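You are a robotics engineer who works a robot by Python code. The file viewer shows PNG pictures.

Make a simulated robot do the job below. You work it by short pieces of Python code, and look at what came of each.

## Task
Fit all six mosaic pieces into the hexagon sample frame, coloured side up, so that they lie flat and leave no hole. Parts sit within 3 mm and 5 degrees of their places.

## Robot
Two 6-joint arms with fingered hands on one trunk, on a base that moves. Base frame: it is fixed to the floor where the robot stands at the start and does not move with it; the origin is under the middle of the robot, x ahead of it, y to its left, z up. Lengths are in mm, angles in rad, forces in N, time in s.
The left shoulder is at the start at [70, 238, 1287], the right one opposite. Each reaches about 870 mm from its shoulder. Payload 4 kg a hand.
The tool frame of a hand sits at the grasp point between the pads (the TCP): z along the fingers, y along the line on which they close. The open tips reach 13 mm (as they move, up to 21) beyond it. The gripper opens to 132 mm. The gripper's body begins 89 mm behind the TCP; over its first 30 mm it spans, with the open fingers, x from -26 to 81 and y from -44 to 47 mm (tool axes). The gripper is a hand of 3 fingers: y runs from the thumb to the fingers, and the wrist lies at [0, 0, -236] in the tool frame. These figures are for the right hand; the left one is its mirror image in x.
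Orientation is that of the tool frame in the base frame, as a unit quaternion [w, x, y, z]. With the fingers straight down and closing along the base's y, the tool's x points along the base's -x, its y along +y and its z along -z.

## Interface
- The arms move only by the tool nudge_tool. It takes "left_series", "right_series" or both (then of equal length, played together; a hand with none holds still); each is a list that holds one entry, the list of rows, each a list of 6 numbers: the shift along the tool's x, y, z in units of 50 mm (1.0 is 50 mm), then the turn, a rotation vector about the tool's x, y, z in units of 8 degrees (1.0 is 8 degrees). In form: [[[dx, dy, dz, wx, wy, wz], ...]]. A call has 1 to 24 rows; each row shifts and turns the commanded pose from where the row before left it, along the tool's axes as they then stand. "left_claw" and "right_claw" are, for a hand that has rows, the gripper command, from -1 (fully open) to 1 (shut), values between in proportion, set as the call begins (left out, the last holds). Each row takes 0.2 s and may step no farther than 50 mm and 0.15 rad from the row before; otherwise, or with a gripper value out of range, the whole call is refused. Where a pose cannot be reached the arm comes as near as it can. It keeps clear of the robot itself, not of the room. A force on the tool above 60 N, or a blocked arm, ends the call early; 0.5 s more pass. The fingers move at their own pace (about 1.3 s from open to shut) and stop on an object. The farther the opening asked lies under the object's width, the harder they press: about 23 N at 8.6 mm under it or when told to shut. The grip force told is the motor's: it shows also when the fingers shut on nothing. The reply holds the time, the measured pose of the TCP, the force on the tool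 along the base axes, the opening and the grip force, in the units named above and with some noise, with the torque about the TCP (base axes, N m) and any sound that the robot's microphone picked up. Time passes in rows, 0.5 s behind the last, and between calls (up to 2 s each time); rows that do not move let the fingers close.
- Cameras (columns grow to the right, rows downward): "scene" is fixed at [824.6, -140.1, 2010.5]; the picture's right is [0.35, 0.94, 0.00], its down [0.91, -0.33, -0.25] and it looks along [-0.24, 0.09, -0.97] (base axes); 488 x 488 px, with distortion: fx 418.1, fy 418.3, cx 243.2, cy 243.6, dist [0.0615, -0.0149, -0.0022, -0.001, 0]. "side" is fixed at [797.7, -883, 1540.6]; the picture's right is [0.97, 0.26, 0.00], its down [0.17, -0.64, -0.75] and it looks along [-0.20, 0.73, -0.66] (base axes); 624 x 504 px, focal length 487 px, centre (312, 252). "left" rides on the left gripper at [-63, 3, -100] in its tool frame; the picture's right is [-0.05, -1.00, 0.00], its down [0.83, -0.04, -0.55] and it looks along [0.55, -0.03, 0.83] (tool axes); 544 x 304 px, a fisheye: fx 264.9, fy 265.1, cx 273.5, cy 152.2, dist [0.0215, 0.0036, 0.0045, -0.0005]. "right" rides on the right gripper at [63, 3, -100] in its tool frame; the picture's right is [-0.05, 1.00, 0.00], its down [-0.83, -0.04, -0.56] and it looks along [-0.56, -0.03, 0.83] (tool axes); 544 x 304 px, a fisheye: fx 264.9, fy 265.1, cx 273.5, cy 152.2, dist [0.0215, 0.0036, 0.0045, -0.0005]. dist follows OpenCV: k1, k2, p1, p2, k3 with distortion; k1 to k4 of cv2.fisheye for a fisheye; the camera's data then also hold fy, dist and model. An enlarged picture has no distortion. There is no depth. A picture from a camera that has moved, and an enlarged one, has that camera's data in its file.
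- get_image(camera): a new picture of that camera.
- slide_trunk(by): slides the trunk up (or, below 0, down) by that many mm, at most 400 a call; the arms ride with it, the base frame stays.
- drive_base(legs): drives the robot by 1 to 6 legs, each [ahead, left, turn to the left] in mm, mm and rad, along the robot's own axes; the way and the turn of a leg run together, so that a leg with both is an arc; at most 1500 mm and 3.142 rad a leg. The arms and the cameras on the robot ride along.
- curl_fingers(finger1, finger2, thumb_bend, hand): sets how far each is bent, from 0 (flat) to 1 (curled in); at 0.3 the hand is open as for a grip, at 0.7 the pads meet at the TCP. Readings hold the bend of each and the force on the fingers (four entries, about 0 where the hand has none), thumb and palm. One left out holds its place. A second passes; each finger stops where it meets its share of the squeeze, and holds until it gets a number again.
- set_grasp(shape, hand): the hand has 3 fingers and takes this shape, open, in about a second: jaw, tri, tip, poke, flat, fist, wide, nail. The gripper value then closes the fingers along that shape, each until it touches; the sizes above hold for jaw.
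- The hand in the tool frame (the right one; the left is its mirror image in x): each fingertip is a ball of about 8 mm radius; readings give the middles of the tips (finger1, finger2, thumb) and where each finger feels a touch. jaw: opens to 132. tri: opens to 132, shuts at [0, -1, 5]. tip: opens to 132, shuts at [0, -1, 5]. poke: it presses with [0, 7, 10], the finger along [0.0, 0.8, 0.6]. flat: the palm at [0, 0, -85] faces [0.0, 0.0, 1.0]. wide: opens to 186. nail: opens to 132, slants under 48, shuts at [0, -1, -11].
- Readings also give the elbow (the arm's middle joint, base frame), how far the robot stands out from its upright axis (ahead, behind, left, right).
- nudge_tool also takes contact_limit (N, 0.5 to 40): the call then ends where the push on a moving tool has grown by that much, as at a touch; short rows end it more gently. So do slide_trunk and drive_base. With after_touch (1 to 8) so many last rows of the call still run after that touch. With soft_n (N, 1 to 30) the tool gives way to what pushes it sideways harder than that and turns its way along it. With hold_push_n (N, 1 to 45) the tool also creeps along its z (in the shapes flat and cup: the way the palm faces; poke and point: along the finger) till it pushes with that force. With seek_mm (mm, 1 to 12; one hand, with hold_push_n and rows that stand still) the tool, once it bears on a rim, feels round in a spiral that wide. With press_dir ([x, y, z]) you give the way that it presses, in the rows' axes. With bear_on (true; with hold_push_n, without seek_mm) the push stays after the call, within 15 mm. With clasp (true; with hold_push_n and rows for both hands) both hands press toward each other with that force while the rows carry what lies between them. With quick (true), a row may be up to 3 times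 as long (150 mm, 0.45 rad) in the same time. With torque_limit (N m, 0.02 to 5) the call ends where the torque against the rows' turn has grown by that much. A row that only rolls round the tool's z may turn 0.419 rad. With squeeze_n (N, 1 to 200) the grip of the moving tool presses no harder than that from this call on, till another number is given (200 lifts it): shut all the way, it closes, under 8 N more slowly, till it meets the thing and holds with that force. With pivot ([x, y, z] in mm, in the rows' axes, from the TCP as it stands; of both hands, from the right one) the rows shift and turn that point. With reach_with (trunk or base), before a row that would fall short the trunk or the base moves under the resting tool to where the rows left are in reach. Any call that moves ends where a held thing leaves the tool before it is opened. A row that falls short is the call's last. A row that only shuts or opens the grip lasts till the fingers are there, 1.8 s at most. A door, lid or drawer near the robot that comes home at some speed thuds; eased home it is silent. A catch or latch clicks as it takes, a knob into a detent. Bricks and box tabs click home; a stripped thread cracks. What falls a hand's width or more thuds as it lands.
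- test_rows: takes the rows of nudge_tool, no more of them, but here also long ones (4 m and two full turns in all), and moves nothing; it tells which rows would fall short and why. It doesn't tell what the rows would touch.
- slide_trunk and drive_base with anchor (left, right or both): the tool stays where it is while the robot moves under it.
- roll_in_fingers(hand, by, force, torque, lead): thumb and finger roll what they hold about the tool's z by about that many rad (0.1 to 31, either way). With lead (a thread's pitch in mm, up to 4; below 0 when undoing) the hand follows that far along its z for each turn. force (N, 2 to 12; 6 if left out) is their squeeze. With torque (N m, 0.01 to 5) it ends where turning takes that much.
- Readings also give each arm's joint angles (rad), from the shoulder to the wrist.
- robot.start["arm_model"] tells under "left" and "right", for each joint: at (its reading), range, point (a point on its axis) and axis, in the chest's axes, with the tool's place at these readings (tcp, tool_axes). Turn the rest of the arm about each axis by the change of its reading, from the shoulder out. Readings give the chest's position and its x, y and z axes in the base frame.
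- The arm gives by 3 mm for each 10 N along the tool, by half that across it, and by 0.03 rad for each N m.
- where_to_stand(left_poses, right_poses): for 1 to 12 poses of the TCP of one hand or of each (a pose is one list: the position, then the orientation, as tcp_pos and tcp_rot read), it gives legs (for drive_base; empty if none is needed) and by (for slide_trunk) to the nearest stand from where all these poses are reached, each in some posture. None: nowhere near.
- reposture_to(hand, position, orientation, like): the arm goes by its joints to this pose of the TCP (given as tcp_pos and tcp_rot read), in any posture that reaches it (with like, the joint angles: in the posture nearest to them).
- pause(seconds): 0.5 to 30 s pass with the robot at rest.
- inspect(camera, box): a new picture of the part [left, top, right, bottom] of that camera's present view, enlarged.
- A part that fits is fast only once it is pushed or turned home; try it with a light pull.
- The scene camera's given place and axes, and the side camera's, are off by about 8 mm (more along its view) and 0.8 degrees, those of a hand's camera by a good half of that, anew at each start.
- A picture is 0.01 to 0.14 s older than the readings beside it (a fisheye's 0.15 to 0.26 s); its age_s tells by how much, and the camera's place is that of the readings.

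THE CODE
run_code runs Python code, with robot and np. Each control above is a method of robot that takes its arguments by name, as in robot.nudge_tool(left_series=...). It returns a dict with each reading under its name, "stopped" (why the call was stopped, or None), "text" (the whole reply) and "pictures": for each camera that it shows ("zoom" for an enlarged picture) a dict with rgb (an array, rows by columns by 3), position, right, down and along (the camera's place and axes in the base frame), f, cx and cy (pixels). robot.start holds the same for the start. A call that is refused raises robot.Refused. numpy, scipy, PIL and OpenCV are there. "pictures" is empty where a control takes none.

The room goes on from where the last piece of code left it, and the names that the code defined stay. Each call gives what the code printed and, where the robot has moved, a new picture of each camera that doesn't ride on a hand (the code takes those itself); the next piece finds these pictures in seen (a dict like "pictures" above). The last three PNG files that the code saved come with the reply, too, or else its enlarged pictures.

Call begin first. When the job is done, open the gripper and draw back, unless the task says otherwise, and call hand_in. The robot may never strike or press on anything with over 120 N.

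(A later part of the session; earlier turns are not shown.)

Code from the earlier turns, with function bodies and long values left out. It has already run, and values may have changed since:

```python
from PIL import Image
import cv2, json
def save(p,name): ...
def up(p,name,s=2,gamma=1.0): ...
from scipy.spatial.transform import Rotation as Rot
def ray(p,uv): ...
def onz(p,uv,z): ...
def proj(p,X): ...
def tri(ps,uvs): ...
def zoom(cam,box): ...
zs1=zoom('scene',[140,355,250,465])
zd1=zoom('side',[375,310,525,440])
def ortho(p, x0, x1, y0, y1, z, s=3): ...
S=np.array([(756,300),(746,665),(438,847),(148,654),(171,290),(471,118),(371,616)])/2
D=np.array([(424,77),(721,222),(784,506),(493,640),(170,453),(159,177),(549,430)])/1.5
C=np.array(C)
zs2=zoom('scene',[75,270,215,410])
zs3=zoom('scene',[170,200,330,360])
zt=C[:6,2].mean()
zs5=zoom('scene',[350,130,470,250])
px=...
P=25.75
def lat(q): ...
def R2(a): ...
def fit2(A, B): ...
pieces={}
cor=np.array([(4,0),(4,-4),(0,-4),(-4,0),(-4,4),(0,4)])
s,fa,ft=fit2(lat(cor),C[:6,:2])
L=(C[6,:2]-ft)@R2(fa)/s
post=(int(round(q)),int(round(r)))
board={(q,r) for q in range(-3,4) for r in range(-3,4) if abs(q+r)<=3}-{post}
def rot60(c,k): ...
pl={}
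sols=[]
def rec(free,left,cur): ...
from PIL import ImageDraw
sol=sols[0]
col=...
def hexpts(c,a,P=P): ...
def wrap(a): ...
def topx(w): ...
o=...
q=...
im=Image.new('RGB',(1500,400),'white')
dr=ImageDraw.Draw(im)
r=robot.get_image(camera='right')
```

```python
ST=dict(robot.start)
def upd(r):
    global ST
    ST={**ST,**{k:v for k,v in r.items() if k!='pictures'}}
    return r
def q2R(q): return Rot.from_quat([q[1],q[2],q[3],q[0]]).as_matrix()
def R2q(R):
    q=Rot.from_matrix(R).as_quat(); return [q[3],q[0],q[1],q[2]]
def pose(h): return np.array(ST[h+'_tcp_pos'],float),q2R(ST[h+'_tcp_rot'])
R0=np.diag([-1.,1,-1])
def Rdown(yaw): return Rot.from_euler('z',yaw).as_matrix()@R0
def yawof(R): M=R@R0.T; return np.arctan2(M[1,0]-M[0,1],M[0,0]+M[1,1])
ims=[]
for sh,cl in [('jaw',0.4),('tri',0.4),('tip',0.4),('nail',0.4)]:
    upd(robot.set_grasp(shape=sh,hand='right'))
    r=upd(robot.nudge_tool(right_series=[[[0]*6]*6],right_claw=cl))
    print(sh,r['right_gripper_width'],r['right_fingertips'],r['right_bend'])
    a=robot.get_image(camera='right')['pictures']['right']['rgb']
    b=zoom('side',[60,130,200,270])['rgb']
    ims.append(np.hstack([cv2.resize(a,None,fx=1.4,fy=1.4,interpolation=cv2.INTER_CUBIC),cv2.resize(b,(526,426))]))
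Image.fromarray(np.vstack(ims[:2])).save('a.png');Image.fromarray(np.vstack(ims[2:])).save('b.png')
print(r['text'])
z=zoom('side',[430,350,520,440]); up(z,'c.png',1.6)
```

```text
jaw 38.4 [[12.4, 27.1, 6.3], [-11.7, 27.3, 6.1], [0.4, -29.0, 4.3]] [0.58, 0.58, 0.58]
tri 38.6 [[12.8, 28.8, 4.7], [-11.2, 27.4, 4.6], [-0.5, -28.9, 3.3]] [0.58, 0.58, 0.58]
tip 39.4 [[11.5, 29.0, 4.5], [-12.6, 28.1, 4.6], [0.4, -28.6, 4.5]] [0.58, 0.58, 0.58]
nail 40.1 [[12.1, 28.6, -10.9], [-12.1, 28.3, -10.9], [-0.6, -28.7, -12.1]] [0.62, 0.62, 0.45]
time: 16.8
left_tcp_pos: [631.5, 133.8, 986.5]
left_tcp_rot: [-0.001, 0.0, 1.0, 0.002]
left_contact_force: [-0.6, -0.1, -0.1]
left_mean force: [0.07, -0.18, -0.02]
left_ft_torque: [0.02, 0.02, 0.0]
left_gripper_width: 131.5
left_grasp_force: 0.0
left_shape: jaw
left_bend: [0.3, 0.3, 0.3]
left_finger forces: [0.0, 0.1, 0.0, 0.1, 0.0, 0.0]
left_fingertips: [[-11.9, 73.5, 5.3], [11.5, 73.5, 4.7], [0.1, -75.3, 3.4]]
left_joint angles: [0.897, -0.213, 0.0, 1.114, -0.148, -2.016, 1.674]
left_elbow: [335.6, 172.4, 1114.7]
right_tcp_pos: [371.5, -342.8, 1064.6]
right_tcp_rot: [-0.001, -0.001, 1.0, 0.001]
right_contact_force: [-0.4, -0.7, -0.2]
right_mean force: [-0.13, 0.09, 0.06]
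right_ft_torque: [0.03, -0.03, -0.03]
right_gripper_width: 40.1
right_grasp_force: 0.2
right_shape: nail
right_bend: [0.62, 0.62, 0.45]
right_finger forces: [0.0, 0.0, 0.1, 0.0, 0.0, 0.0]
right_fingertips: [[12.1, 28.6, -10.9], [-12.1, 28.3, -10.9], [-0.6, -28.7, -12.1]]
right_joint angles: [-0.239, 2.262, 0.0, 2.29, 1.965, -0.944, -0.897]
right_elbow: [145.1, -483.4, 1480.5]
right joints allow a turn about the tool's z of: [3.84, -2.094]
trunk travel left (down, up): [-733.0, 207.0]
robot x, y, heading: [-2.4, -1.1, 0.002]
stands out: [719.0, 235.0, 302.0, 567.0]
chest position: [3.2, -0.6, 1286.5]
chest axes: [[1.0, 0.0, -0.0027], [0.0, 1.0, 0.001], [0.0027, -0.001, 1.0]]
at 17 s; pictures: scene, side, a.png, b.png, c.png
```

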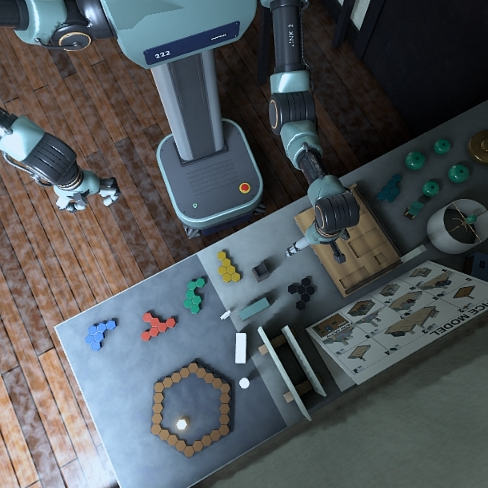

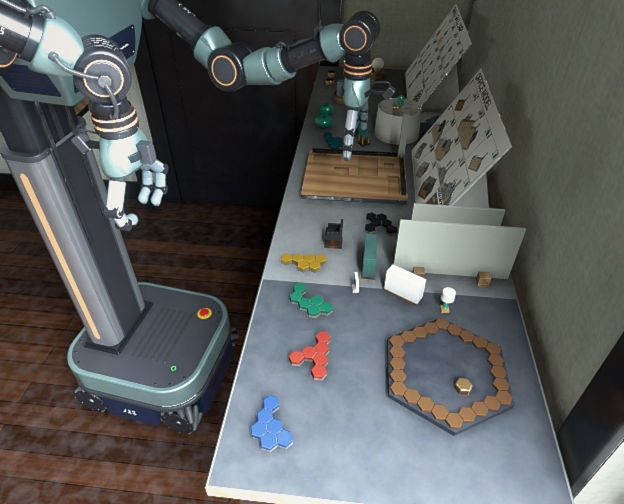

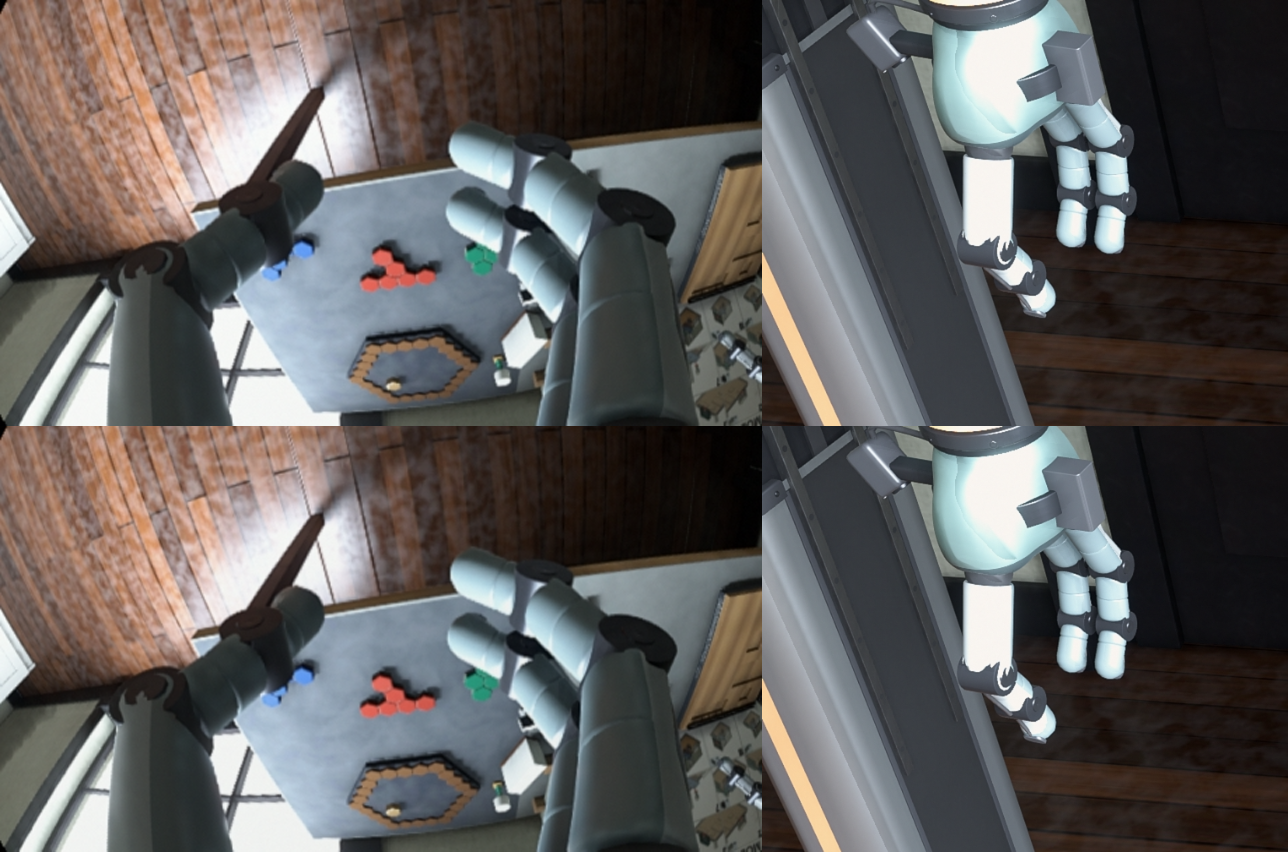

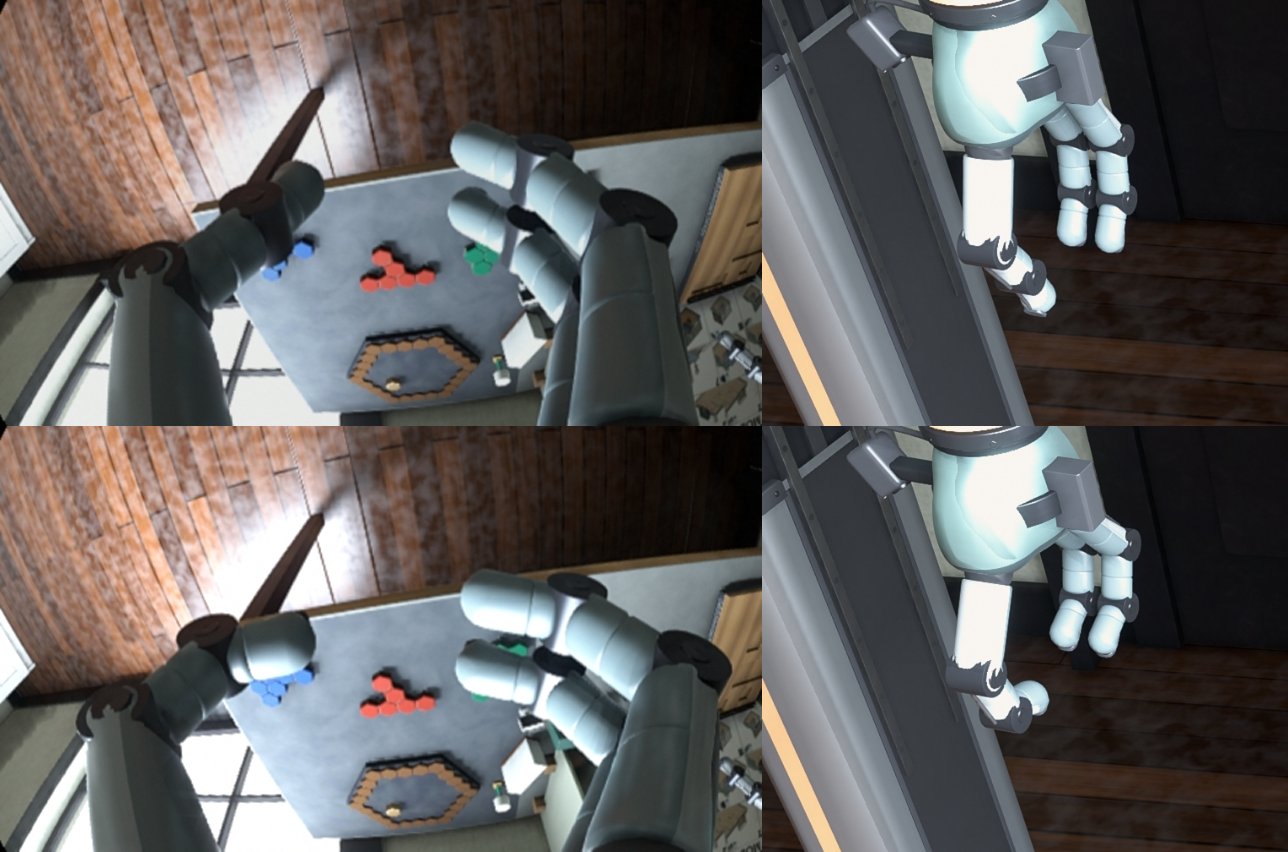

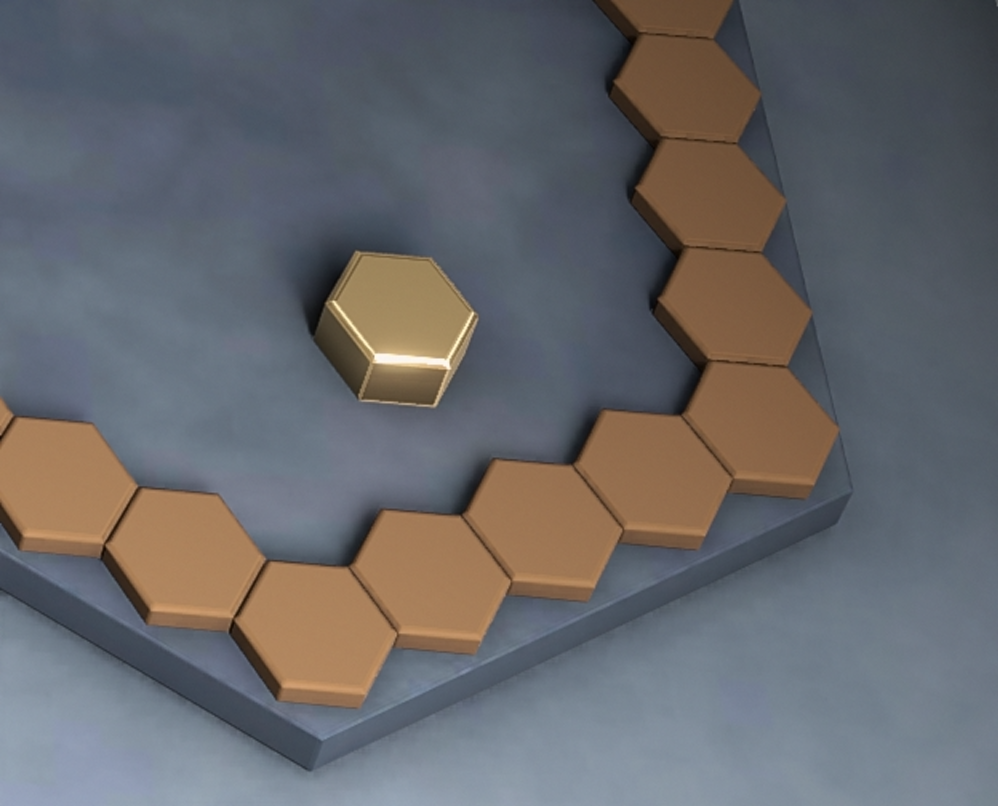

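```python
from scipy.optimize import least_squares
AM=robot.start['arm_model']
def fk(h,q,full=False):
    m=AM[h]; R=np.eye(3); t=np.zeros(3); pts=[]
    for i in range(7):
        pts.append(R@np.array(m['point'][i])+t)
        ax=np.array(m['axis'][i],float)
        if np.linalg.norm(ax)<.5: continue
        Ri=Rot.from_rotvec(ax/np.linalg.norm(ax)*(q[i]-m['at'][i])).as_matrix(); p=np.array(m['point'][i])
        t=t+R@(p-Ri@p); R=R@Ri
    T=np.array(m['tool_axes']).T
    out=(R@np.array(m['tcp'])+t,R@T)
    return out+(np.array(pts),) if full else out
def chest(): return np.array(ST['chest position'],float),np.array(ST['chest axes'],float).T
def ik(h,p,R,q0,ch=None):
    cp,cR=ch or chest(); pl=cR.T@(p-cp); Rl=cR.T@R
    idx=[0,1,3,4,5,6]
    def f(x):
        q=np.zeros(7); q[idx]=x; a,b=fk(h,q)
        return np.r_[(a-pl)/200,Rot.from_matrix(b@Rl.T).as_rotvec()]
    s=least_squares(f,np.array(q0)[idx]); q=np.zeros(7); q[idx]=s.x
    rg=np.array(AM[h]['range']); mg=np.minimum(q-rg[:,0],rg[:,1]-q); mg[2]=9
    return q,np.linalg.norm(s.fun),mg,cR@fk(h,q,True)[2][3]+cp
qr=np.array(ST['right_joint angles'])
for b in [(330,100,1286),(330,0,1286),(330,50,1380),(330,50,1200)]:
    print(b)
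    for n,p in [('blueG',(954,-342)),('redG',(880,-369)),('blue',(632,-500)),('red',(667,-345)),('green',(622,-218)),('yel',(582,-100)),('black',(722,80)),('stage',(560,60))]:
        q,e,mg,el=ik('right',np.array([*p,815.]),R0,qr,(np.array(b,float),np.eye(3)))
        print('  ',n,q.round(2),round(e,3),mg.min().round(2),el.round(0))
sc=robot.start['pictures']['scene']; sd=robot.start['pictures']['side']
print('door',onz(sc,[(330,50),(410,135)],0))
for n,a,b in [('panel1 near top',(260,327),(399,220)),('panel1 far top',(309,419),(525,228)),('panel2 near top',(285,327),(414,204)),('lampshade',(470,220),(401,101)),('minilamp',(244,383),(448,292)),('poster top corner',(358,384),(512,145))]:
    print(n,tri([sc,sd],[a,b]))
```

```text
(330, 100, 1286)
   blueG [-1.88  2.81  0.    0.19  3.25 -1.1  -1.94] 0.002 -0.72 [ 677. -240. 1168.]
   redG [-1.48  2.67  0.    1.01  3.07 -0.65 -1.98] 0.0 -0.33 [ 684. -281. 1284.]
   blue [-0.78  1.57  0.    1.52  1.62 -0.82 -1.64] 0.039 0.38 [ 418. -457. 1266.]
   red [-1.07  2.11  0.    1.91  1.42 -0.43 -0.81] 0.0 0.08 [ 554. -412. 1340.]
   green [-1.22  2.58  0.    2.22  0.5  -0.39  0.57] 0.0 -0.07 [ 662. -306. 1353.]
   yel [-1.3   3.45  0.    2.34  2.98  0.52 -1.13] 0.0 -0.88 [ 699.  -40. 1340.]
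   black [-1.16  3.96  0.    1.74  1.19  0.32  1.17] 0.0 -1.39 [ 610.   97. 1347.]
   stage [-0.93  4.71  0.    2.14  2.18  0.91  0.76] 0.122 -2.15 [ 415.  184. 1263.]
(330, 0, 1286)
   blueG [-1.6   2.96  0.    0.74  3.15 -0.8  -1.76] 0.0 -0.45 [ 711. -295. 1249.]
   redG [-1.4   2.85  0.    1.23  3.04 -0.51 -1.77] 0.0 -0.28 [ 704. -330. 1312.]
   blue [-0.78  1.57  0.    1.85  1.31 -0.85 -1.19] 0.031 0.37 [ 418. -557. 1266.]
   red [-1.19  2.55  0.    2.08  0.89 -0.28  0.15] 0.0 -0.03 [ 654. -415. 1360.]
   green [-1.26  3.27  0.    2.26  3.03  0.38 -1.35] 0.0 -0.71 [ 708. -195. 1355.]
   yel [-1.09  4.34  0.    2.25  2.34  0.65  0.28] 0.0 -1.77 [ 514.   62. 1315.]
   black [-0.07  5.3   0.    1.47  2.15  1.45  1.65] 0.0 -2.74 [ 414.   30. 1107.]
   stage [-0.88  4.71  0.    1.77  1.78  0.87  1.28] 0.232 -2.15 [ 416.   84. 1264.]
(330, 50, 1380)
   blueG [-2.03  2.91  0.    0.19  3.27 -0.88 -1.86] 0.097 -0.87 [ 664. -261. 1218.]
   redG [-1.78  2.82  0.    0.76  3.25 -0.62 -1.98] 0.0 -0.63 [ 688. -289. 1290.]
   blue [-1.53  2.18  0.    1.47  2.86 -0.14 -2.25] 0.0 -0.37 [ 582. -449. 1360.]
   red [-1.51  2.58  0.    1.74  0.26 -0.12  0.75] 0.0 -0.36 [ 668. -358. 1368.]
   green [-1.56  3.    0.    1.97  3.14  0.39 -1.71] 0.0 -0.44 [ 714. -231. 1354.]
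   yel [-1.59  3.57  0.    2.02  3.15  0.47 -1.15] 0.0 -1.0 [ 688.  -54. 1346.]
   black [-1.57  3.83  0.    1.35  3.16 -0.23 -0.9 ] 0.0 -1.26 [ 644.   17. 1352.]
   stage [-0.75  5.2   0.    1.8   2.21  0.94  1.32] 0.0 -2.63 [ 317.   97. 1251.]
(330, 50, 1200)
   blueG [-1.37  2.85  0.    0.91  3.07 -0.86 -1.81] 0.0 -0.28 [ 703. -279. 1234.]
   redG [-1.17  2.7   0.    1.33  2.85 -0.64 -1.75] 0.0 -0.13 [ 674. -324. 1288.]
   blue [-0.51  1.57  0.    1.69  1.52 -1.24 -1.44] 0.231 0.64 [ 423. -507. 1187.]
   red [-0.65  1.85  0.    2.18  1.36 -0.9  -0.79] 0.0 0.33 [ 474. -495. 1253.]
   green [-0.93  2.81  0.    2.45  0.64 -0.33  0.69] 0.0 -0.25 [ 658. -290. 1358.]
   yel [-0.68  4.71  0.    2.51  2.14  1.2   0.52] 0.012 -2.15 [ 420.  134. 1182.]
   black [-0.71  4.36  0.    1.78  1.41  0.81  1.3 ] 0.0 -1.8 [ 490.  115. 1265.]
   stage [-0.62  4.71  0.    2.07  1.87  1.33  0.99] 0.385 -2.15 [ 421.  134. 1183.]
door [[-548.61301424  881.34341492    0.        ]
 [  77.78967745 1071.41101984    0.        ]]
panel1 near top (array([770.21447923, -77.66330922, 937.19403057]), [np.float64(7.333156525605783), np.float64(7.3331565256057445)])
panel1 far top (array([1011.41209166,  -44.44411604,  942.1876762 ]), [np.float64(4.401862402879865), np.float64(4.401862402879776)])
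panel2 near top (array([792.82711076, -18.90556495, 940.82468235]), [np.float64(6.522322437303496), np.float64(6.522322437303707)])
lampshade (array([695.95237251, 565.66604037, 904.38636625]), [np.float64(7.674406713225591), np.float64(7.6744067132255935)])
minilamp (array([ 887.98315721, -162.90699014,  845.03051292]), [np.float64(5.92346665628915), np.float64(5.923466656289162)])
poster top corner (array([ 962.01297973,   70.94811415, 1056.61986162]), [np.float64(5.1313378715574745), np.float64(5.131337871557321)])
at 17 s; pictures: none, as the robot has not moved
```

```python
def ikall(h,p,R,ch=None):
    out=[]; s=1 if h=='right' else -1
    for q0 in ([0.3,0.2,0,1.2,0,-1.5,0],[0.3,0.8,0,1.5,s*0.7,-1.5,0],[-0.3,2.2,0,2,s*2,-0.9,0]):
        q,e,mg,el=ik(h,p,R,q0,ch)
        if e<2e-3:
            q[6]=wrap(q[6]); q[4]=wrap(q[4])
            rg=np.array(AM[h]['range']); mg=np.minimum(q-rg[:,0],rg[:,1]-q); mg[2]=9
            out.append((mg[:6].min(),q,el))
    return max(out,key=lambda o:o[0]) if out else None
for hz in (1286,1380,1450):
  for zz in (810,900):
    print('chest z',hz,'tcp z',zz)
    for dx in (200,300,400,500,560,620):
        s=''
        for dy in (-550,-450,-350,-250,-150,-50,50):
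            o=ikall('right',np.array([dx,dy,zz*1.]),R0,(np.array([0,0,hz*1.]),np.eye(3)))
            s+='   ---- ' if o is None else f' {o[0]:6.2f} '
        print(dx,s)
```

```text
chest z 1286 tcp z 810
200    ----    ----    0.15    0.08   -0.51    ----    ---- 
300    ----    0.52    0.36    0.12   -0.16   -0.75    ---- 
400    0.54    0.40    0.20    0.09    0.05   -0.30   -0.50 
500    0.44    0.32    0.21    0.16    0.16   -0.07   -0.23 
560    0.44    0.39    0.30    0.25    0.21    0.02   -0.11 
620    ----    ----    0.47    0.42    0.25    0.09    ---- 
chest z 1286 tcp z 900
200    ----    ----    ----   -0.17   -1.52    ----    ---- 
300    ----    ----    0.16   -0.21   -0.48    ----    ---- 
400    0.51    0.34    0.01   -0.20   -0.08   -0.51   -0.78 
500    0.23    0.10   -0.03   -0.10   -0.06   -0.15   -0.33 
560    0.30    0.15    0.05    0.00    0.03   -0.03   -0.18 
620    ----    0.31    0.19    0.15    0.17    0.05    ---- 
chest z 1380 tcp z 810
200    0.24    0.31    0.42    0.38   -0.07   -0.54   -0.84 
300    0.77    0.73    0.53    0.42    0.04   -0.31   -0.52 
400    0.67    0.56    0.45    0.38    0.14   -0.12   -0.29 
500    0.46    0.59    0.49    0.43    0.21    0.02   -0.11 
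560    ----    0.41    0.61    0.43    0.24    0.08    ---- 
620    ----    ----    ----    ----    ----    ----    ---- 
chest z 1380 tcp z 900
200    ----    ----    0.16    0.09   -0.48    ----    ---- 
300    ----    0.54    0.37    0.13   -0.15   -0.72    ---- 
400    0.54    0.40    0.21    0.10    0.05   -0.29   -0.49 
500    0.45    0.33    0.22    0.17    0.17   -0.07   -0.22 
560    0.40    0.41    0.31    0.27    0.21    0.02   -0.11 
620    ----    ----    0.48    0.43    0.25    0.09    ---- 
chest z 1450 tcp z 810
200    0.57    0.52    0.53    0.45    0.07   -0.25   -0.44 
300    0.92    0.82    0.70    0.44    0.13   -0.13   -0.30 
400    0.74    0.74    0.65    0.43    0.19   -0.02   -0.16 
500    ----    0.48    0.61    0.43    0.24    0.08    ---- 
560    ----    ----    ----    0.22    ----    ----    ---- 
620    ----    ----    ----    ----    ----    ----    ---- 
chest z 1450 tcp z 900
200    ----    0.21    0.38    0.31   -0.13   -0.69    ---- 
300    0.72    0.71    0.49    0.36    0.01   -0.37   -0.60 
400    0.64    0.52    0.39    0.32    0.12   -0.15   -0.33 
500    0.63    0.52    0.43    0.39    0.20    0.00   -0.14 
560    ----    0.60    0.54    0.43    0.24    0.07    ---- 
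620    ----    ----    ----    0.31    ----    ----    ----
at 17 s; pictures: none, as the robot has not moved
```

```python
print('button',tri([sc,sd],[(245,188),(205,313)]))
print('col front right bottom',tri([sc,sd],[(192,160),(112,347)]))
print('col front left bottom',tri([sc,sd],[(227,150),(146,307)]))
print('base front',onz(sc,[(190,226),(225,220),(260,200)],230))
print('table edge',onz(sc,[(55,326),(196,253),(300,200),(440,127)],793))
rp=robot.start['pictures']['right']
print('leg foot',onz(rp,[(228,64)],0))
up(zoom('side',[0,100,320,420]),'a.png',1.5,0.7)
up(robot.get_image(camera='left')['pictures']['left'],'b.png',2,0.7)
```

```text
button (array([147.74867253, 114.97530499, 262.59435956]), [np.float64(5.865074850480282), np.float64(5.865074850480365)])
col front right bottom (array([-103.97663959,  -65.94378516,  209.15973486]), [np.float64(19.381210867407788), np.float64(19.38121086740767)])
col front left bottom (array([-72.92414876, 103.65064268, 239.72730534]), [np.float64(12.1525708076275), np.float64(12.15257080762763)])
base front [[ 226.53313865 -171.66287145  230.        ]
 [ 253.81323505  -16.28977824  230.        ]
 [ 219.24911162  164.1149395   230.        ]]
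table edge [[ 566.0016935  -611.24364904  793.        ]
 [ 501.91423571 -171.55875651  793.        ]
 [ 453.56869078  183.81948625  793.        ]
 [ 380.7189962   693.43670359  793.        ]]
leg foot [[ 600.36214428 -559.71698974    0.        ]]
at 17 s; pictures: a.png, b.png
```

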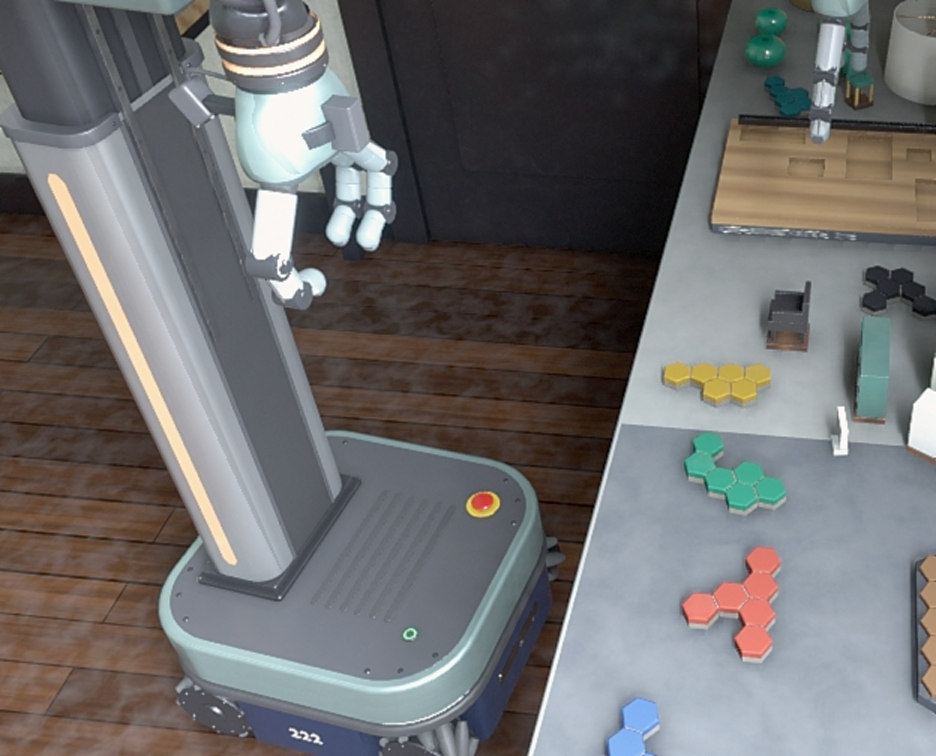

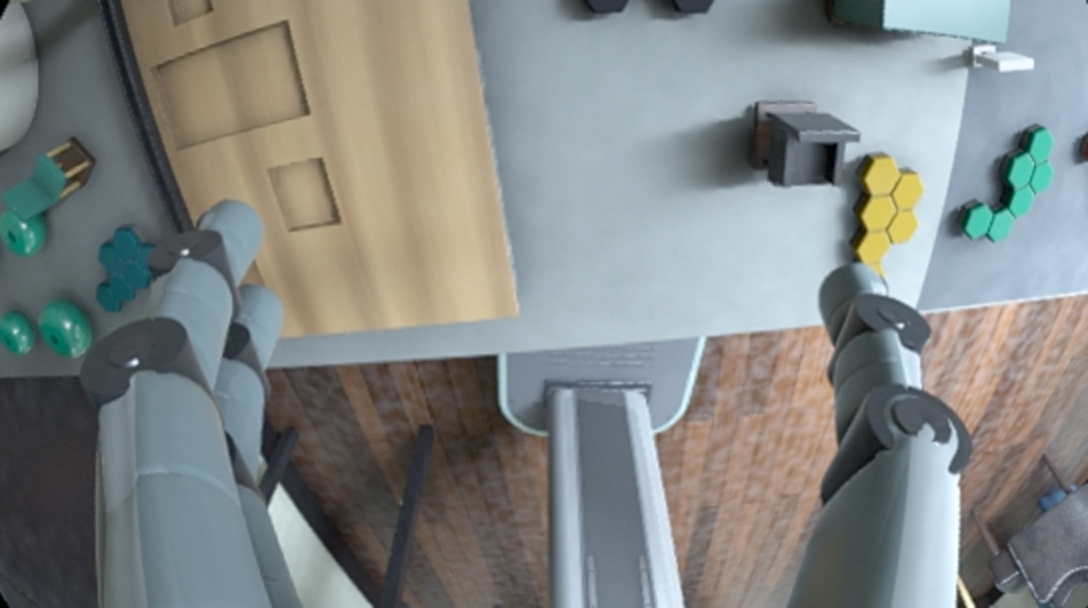

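```python
def mkrows(p0,R_0,way,step=40,astep=0.12):
    rows=[]; p=p0.copy(); R=R_0.copy()
    for p1,R1 in way:
        p1=np.array(p1,float); rv=Rot.from_matrix(R.T@R1).as_rotvec()
        n=int(max(1,np.ceil(np.linalg.norm(p1-p)/step),np.ceil(np.linalg.norm(rv)/astep)))
        dp=(p1-p)/n; dR=Rot.from_rotvec(rv/n).as_matrix()
        for i in range(n):
            rows.append([*(R.T@dp/50),*(np.degrees(rv/n)/8)]); p=p+dp; R=R@dR
    return [[float(x) for x in r] for r in rows]
def brief(h,r=None):
    r=r or ST; p,R=pose(h)
    print(h,p.round(1),'yaw',np.degrees(yawof(R)).round(1),'tilt',np.degrees(R[:2,2]).round(2),'F',r[h+'_contact_force'],'w',r[h+'_gripper_width'],'g',r[h+'_grasp_force'],'q',np.round(r[h+'_joint angles'],2),'stop',r.get('stopped'))
def move(h,p,R=None,step=40,astep=0.12,claw=None,via=(),settle=0,**kw):
    p0,R_0=pose(h)
    if R is None: R=R_0
    rows=mkrows(p0,R_0,list(via)+[(p,R)],step,astep)+[[0.]*6]*settle
    while rows:
        a={h+'_series':[rows[:24]]}
        if claw is not None: a[h+'_claw']=claw
        r=upd(robot.nudge_tool(**a,**kw)); rows=rows[24:]
        if r['stopped']: print('STOPPED',r['stopped']); break
    return r
def test(h,p,R,via=()):
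    p0,R_0=pose(h); rows=mkrows(p0,R_0,list(via)+[(p,R)],60,0.3)
    r=robot.test_rows(**{h+'_series':[rows[:24]]}); return r['text']
def snap(h): return robot.get_image(camera=h)['pictures'][h]
upd(robot.set_grasp(shape='jaw',hand='right'))
r=upd(robot.slide_trunk(by=100)); brief('left'); brief('right'); print(r['chest position'])
print(test('left',[521,451,960],R0,via=[([521,451,1080],R0)]))
```

```text
left [ 632.4  133.8 1084.7] yaw 0.0 tilt [-0.11  0.23] F [0.7, 0.8, -0.1] w 131.5 g 0.0 q [ 0.9  -0.21  0.    1.11 -0.15 -2.01  1.67] stop None
right [ 372.  -342.9 1164.3] yaw 0.1 tilt [-0.23  0.23] F [0.7, -0.8, 0.3] w 131.9 g 0.0 q [-0.24  2.26  0.    2.29  1.96 -0.95 -0.9 ] stop None
[4.0, -1.8, 1386.6]
left hand would fall short: row 1, 2, 3, 4, 5, 6, 7, 8, 9 (row 1: joint 5 at its end (1 is at the shoulder); short by 53.0 mm and 0.0 rad; another posture of the arm reaches the last pose; with reach_with the robot looks for a place from which the rows are in reach)
left fingertips at the last pose, as now bent (base frame): [[531.0, 526.0, 955.0], [507.0, 526.0, 955.0], [519.0, 377.0, 957.0]]
at 19 s; pictures: scene, side
```

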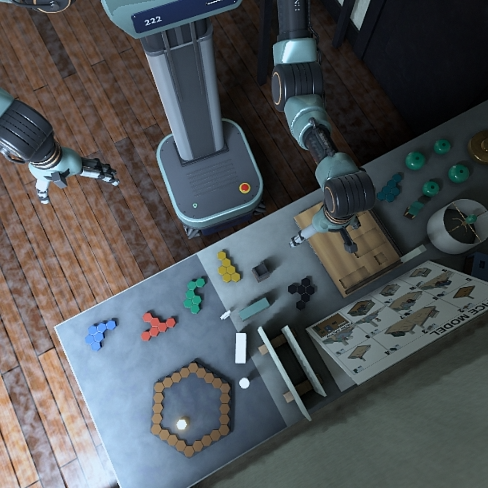

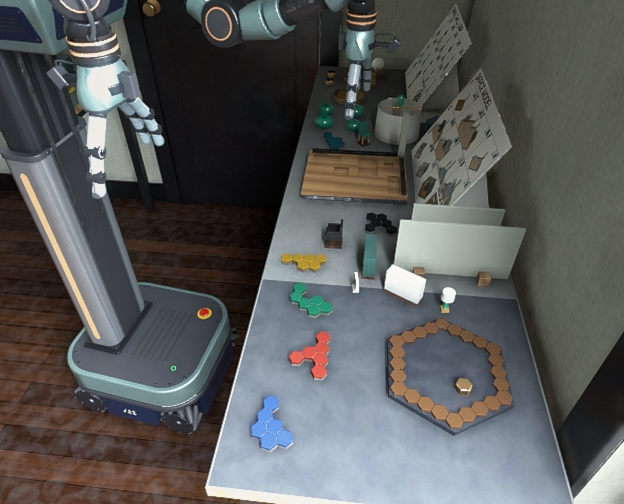

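```python
via=[([625,150,990],R0),([540,250,960],R0)]
t=test('left',[521,451,950],R0,via=via); print(t)
if 'fall short' not in t:
    r=move('left',[521,451,950],R0,via=via,settle=2); brief('left')
    L1=snap('left'); up(L1,'a.png',2,0.7)
```

```text
every row is in reach
left fingertips at the last pose, as now bent (base frame): [[531.0, 526.0, 945.0], [507.0, 526.0, 945.0], [519.0, 377.0, 947.0]]
left [518.  451.  950.2] yaw -0.1 tilt [ 0.23 -0.23] F [0.4, 0.1, -0.3] w 131.5 g 0.1 q [ 0.4   0.54  0.    1.36  0.51 -1.78  1.46] stop None
at 23 s; pictures: scene, side, a.png
```

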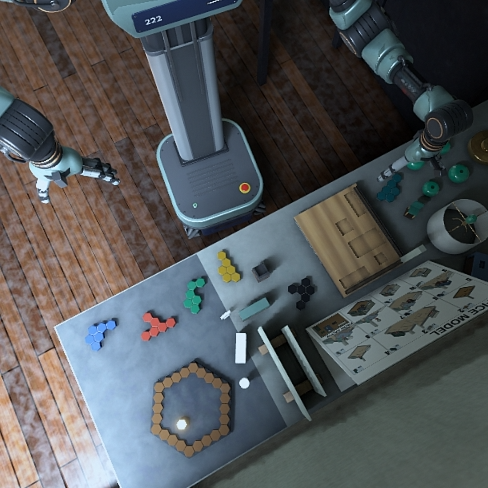

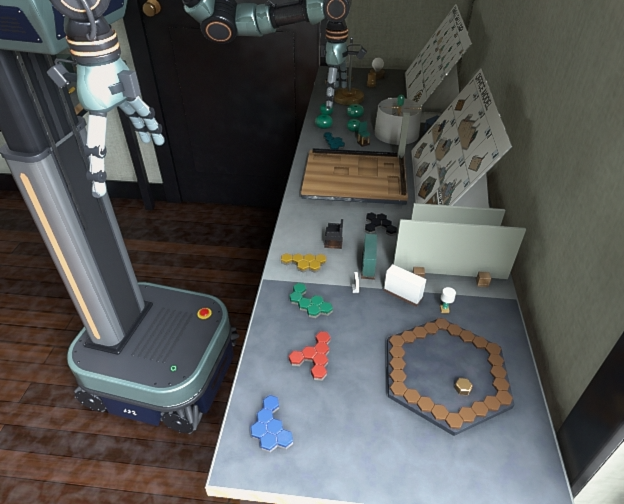

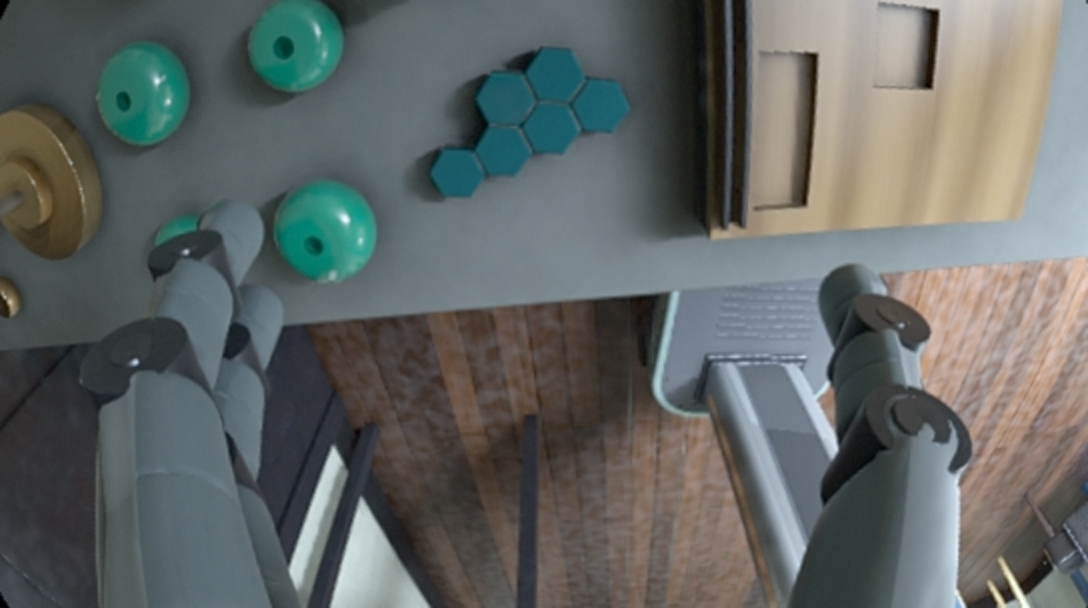

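```python
def hz(h,box):
    z=zoom(h,box); z['tp'],z['tR']=pose(h); z['hand']=h; return z
def zoomat(h,X,pad=12):
    p=snap(h); uv=proj(p,X); lo=uv.min(0)-pad; hi=uv.max(0)+pad
    H,W=p['rgb'].shape[:2]
    lo=np.maximum(lo,0); hi=np.minimum(hi,[W,H])
    if h in('left','right'): return hz(h,[lo[0],lo[1],hi[0],hi[1]])
    return zoom(h,[lo[0],lo[1],hi[0],hi[1]])
def W3(W,z): return np.c_[W,np.full(len(W),z)]
Z1=hz('left',[200,10,330,110]); print({a:b for a,b in Z1.items() if a!='rgb'},Z1['rgb'].shape); up(Z1,'a.png',2,0.7)
r=move('left',[590,440,900],R0,settle=2); brief('left')
Z2=zoomat('left',W3(pieces['teal']['W'],805),35); print({a:b for a,b in Z2.items() if a!='rgb'},Z2['rgb'].shape); up(Z2,'b.png',2,0.7)
up(snap('left'),'c.png',2,0.7)
```

```text
{'position': array([ 578.8,  454.9, 1051.9]), 'right': array([ 0.0515, -0.9987,  0.0026]), 'down': array([-0.8324, -0.0415,  0.5526]), 'along': array([-0.5517, -0.0306, -0.8335]), 'f': 985.6, 'cx': 308.8, 'cy': 649.5, 'age_s': 0.188, 'tp': array([518. , 451. , 950.2]), 'tR': array([[-0.99999   ,  0.00200798,  0.00399596],
       [ 0.00199198,  0.99999   , -0.00400396],
       [-0.00400396, -0.00399596, -0.999984  ]]), 'hand': 'left'} (544, 544, 3)
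left [590.1 439.7 899.8] yaw 0.0 tilt [0. 0.] F [-0.2, 0.3, 0.0] w 131.5 g 0.2 q [ 0.7   0.37  0.    0.8   0.28 -1.53  1.32] stop None
{'position': array([653.2, 443.4, 998.8]), 'right': array([ 0.0523, -0.9987, -0.0027]), 'down': array([-0.8301, -0.045 ,  0.5558]), 'along': array([-0.5551, -0.0268, -0.8313]), 'f': 938.5, 'cx': 330.0, 'cy': 270.7, 'age_s': 0.189, 'tp': array([590.1, 439.7, 899.8]), 'tR': array([[-1.,  0.,  0.],
       [ 0.,  1.,  0.],
       [ 0.,  0., -1.]]), 'hand': 'left'} (544, 544, 3)
at 25 s; pictures: scene, side, a.png, b.png, c.png
```

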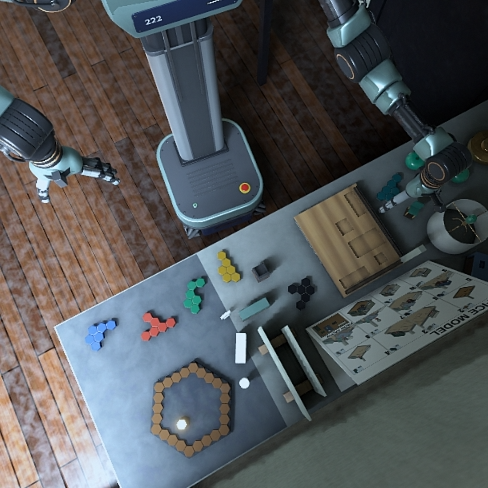

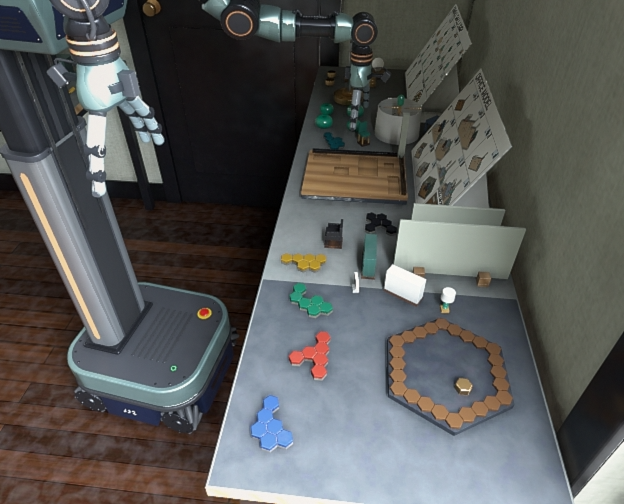

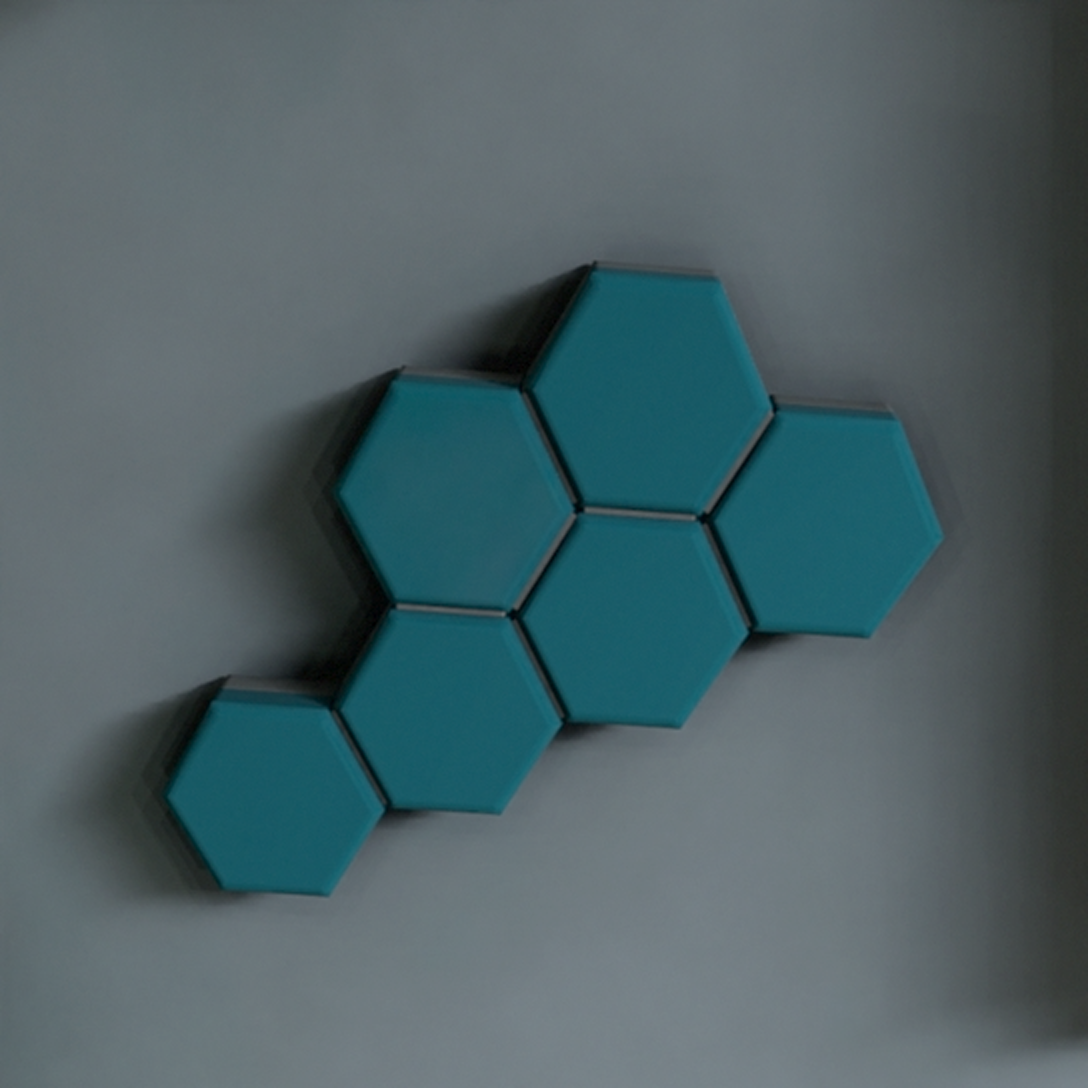

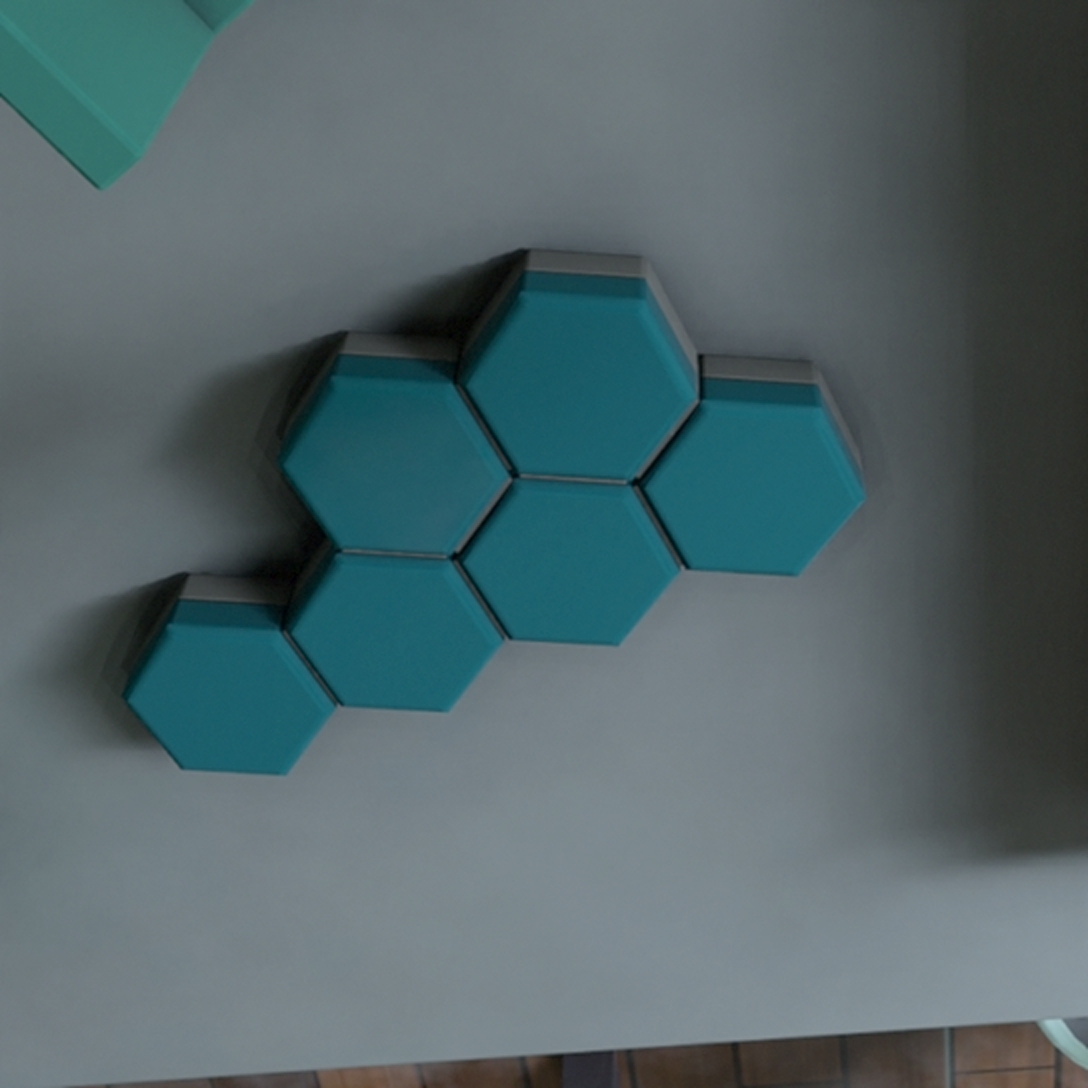

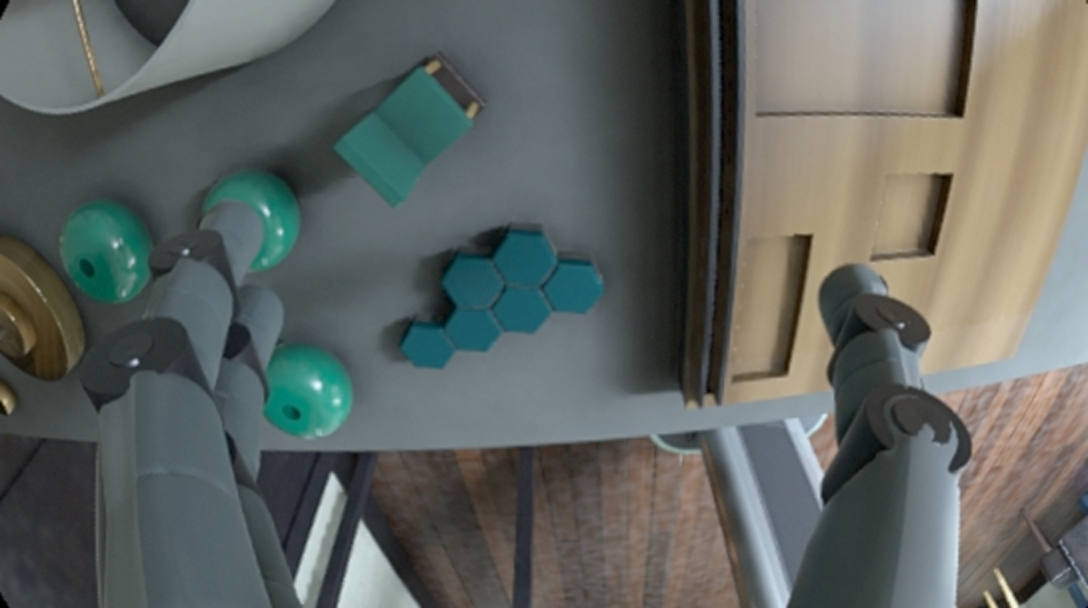

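```python
A=np.array([(579,510),(704,518),(512,615),(166,796),(944,537),(222,890),(329,895),(872,637)])/2-0.25
B=np.array([(515,476),(635,482),(455,555),(123,696),(866,496),(182,769),(287,774),(798,575)])/2-0.25
T=[]
for a,b in zip(A,B):
    X,e=tri([Z1,Z2],[a,b]); T.append(X); print(X.round(1),np.round(e,1))
T=np.array(T); print(np.linalg.norm(T[3]-T[4]),np.linalg.norm(T[5]-T[6]))
# vertical edge
top=onz(Z2,[(521/2,296/2)],T[:,2].mean())[0]
for d in range(8,18): print(d,(proj(Z2,top-[0,0,d])*2).round(0))
print('chair',tri([zs5,Z2],[np.array((403,433))/1.5,np.array((102,189))/2]))
L2=snap('left')
print('ball',tri([L1,L2],[(314/2,245/2),(291/2,412/2)]),tri([L1,L2],[(283/2,46/2),(245/2,228/2)]))
print('tray corner',tri([L1,L2],[(712/2,239/2),(689/2,408/2)]))
```

```text
[524.9 456.2 792.9] [0.2 0.2]
[524.8 440.6 792.8] [0.1 0.1]
[511.5 464.2 791.8] [0.2 0.2]
[485.5 510.5 792.6] [0. 0.]
[524.  410.4 792.3] [0. 0.]
[472.3 503.7 792.4] [0.1 0.1]
[472.4 488.7 792.6] [0.3 0.3]
[511.4 418.1 792.9] [0.1 0.1]
107.26546239872773 14.969132134405983
8 [[525. 267.]]
9 [[526. 264.]]
10 [[526. 260.]]
11 [[527. 257.]]
12 [[527. 254.]]
13 [[527. 250.]]
14 [[528. 247.]]
15 [[528. 244.]]
16 [[529. 240.]]
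17 [[529. 237.]]
chair (array([588.90984458, 485.94238512, 848.44455907]), [np.float64(2.9314427967490007), np.float64(2.9314427967488275)])
ball (array([453.50832958, 571.51145817, 814.9242884 ]), [np.float64(0.16581035157500976), np.float64(0.16581035157524654)]) (array([555.79016931, 579.13843023, 800.94565114]), [np.float64(2.187442537307043), np.float64(2.187442537307283)])
tray corner (array([460.82387569, 358.79395783, 803.34313281]), [np.float64(0.41639403494349303), np.float64(0.4163940349434699)])
at 25 s; pictures: none, as the robot has not moved
```

```python
Z3=hz('left',[150,10,260,120]); up(Z3,'a.png',1.5,0.7)
r=move('left',[560,440,960],R0,settle=2,claw=0.1); brief('left'); print(r['left_fingertips'])
L3=snap('left'); up(L3,'b.png',2,0.7)
Z4=zoomat('left',[[589,486,848],[640,460,780],[620,510,848]],15); up(Z4,'c.png',1.5,0.7)
```

```text
left [560.7 440.8 959.4] yaw 0.0 tilt [0. 0.] F [-0.2, -0.9, -0.4] w 74.9 g 0.0 q [ 0.56  0.45  0.    1.19  0.38 -1.78  1.4 ] stop None
[[-12.0, 40.2, 6.3], [11.5, 40.0, 5.9], [-0.4, -48.0, 5.5]]
at 26 s; pictures: scene, side, a.png, b.png, c.png
```

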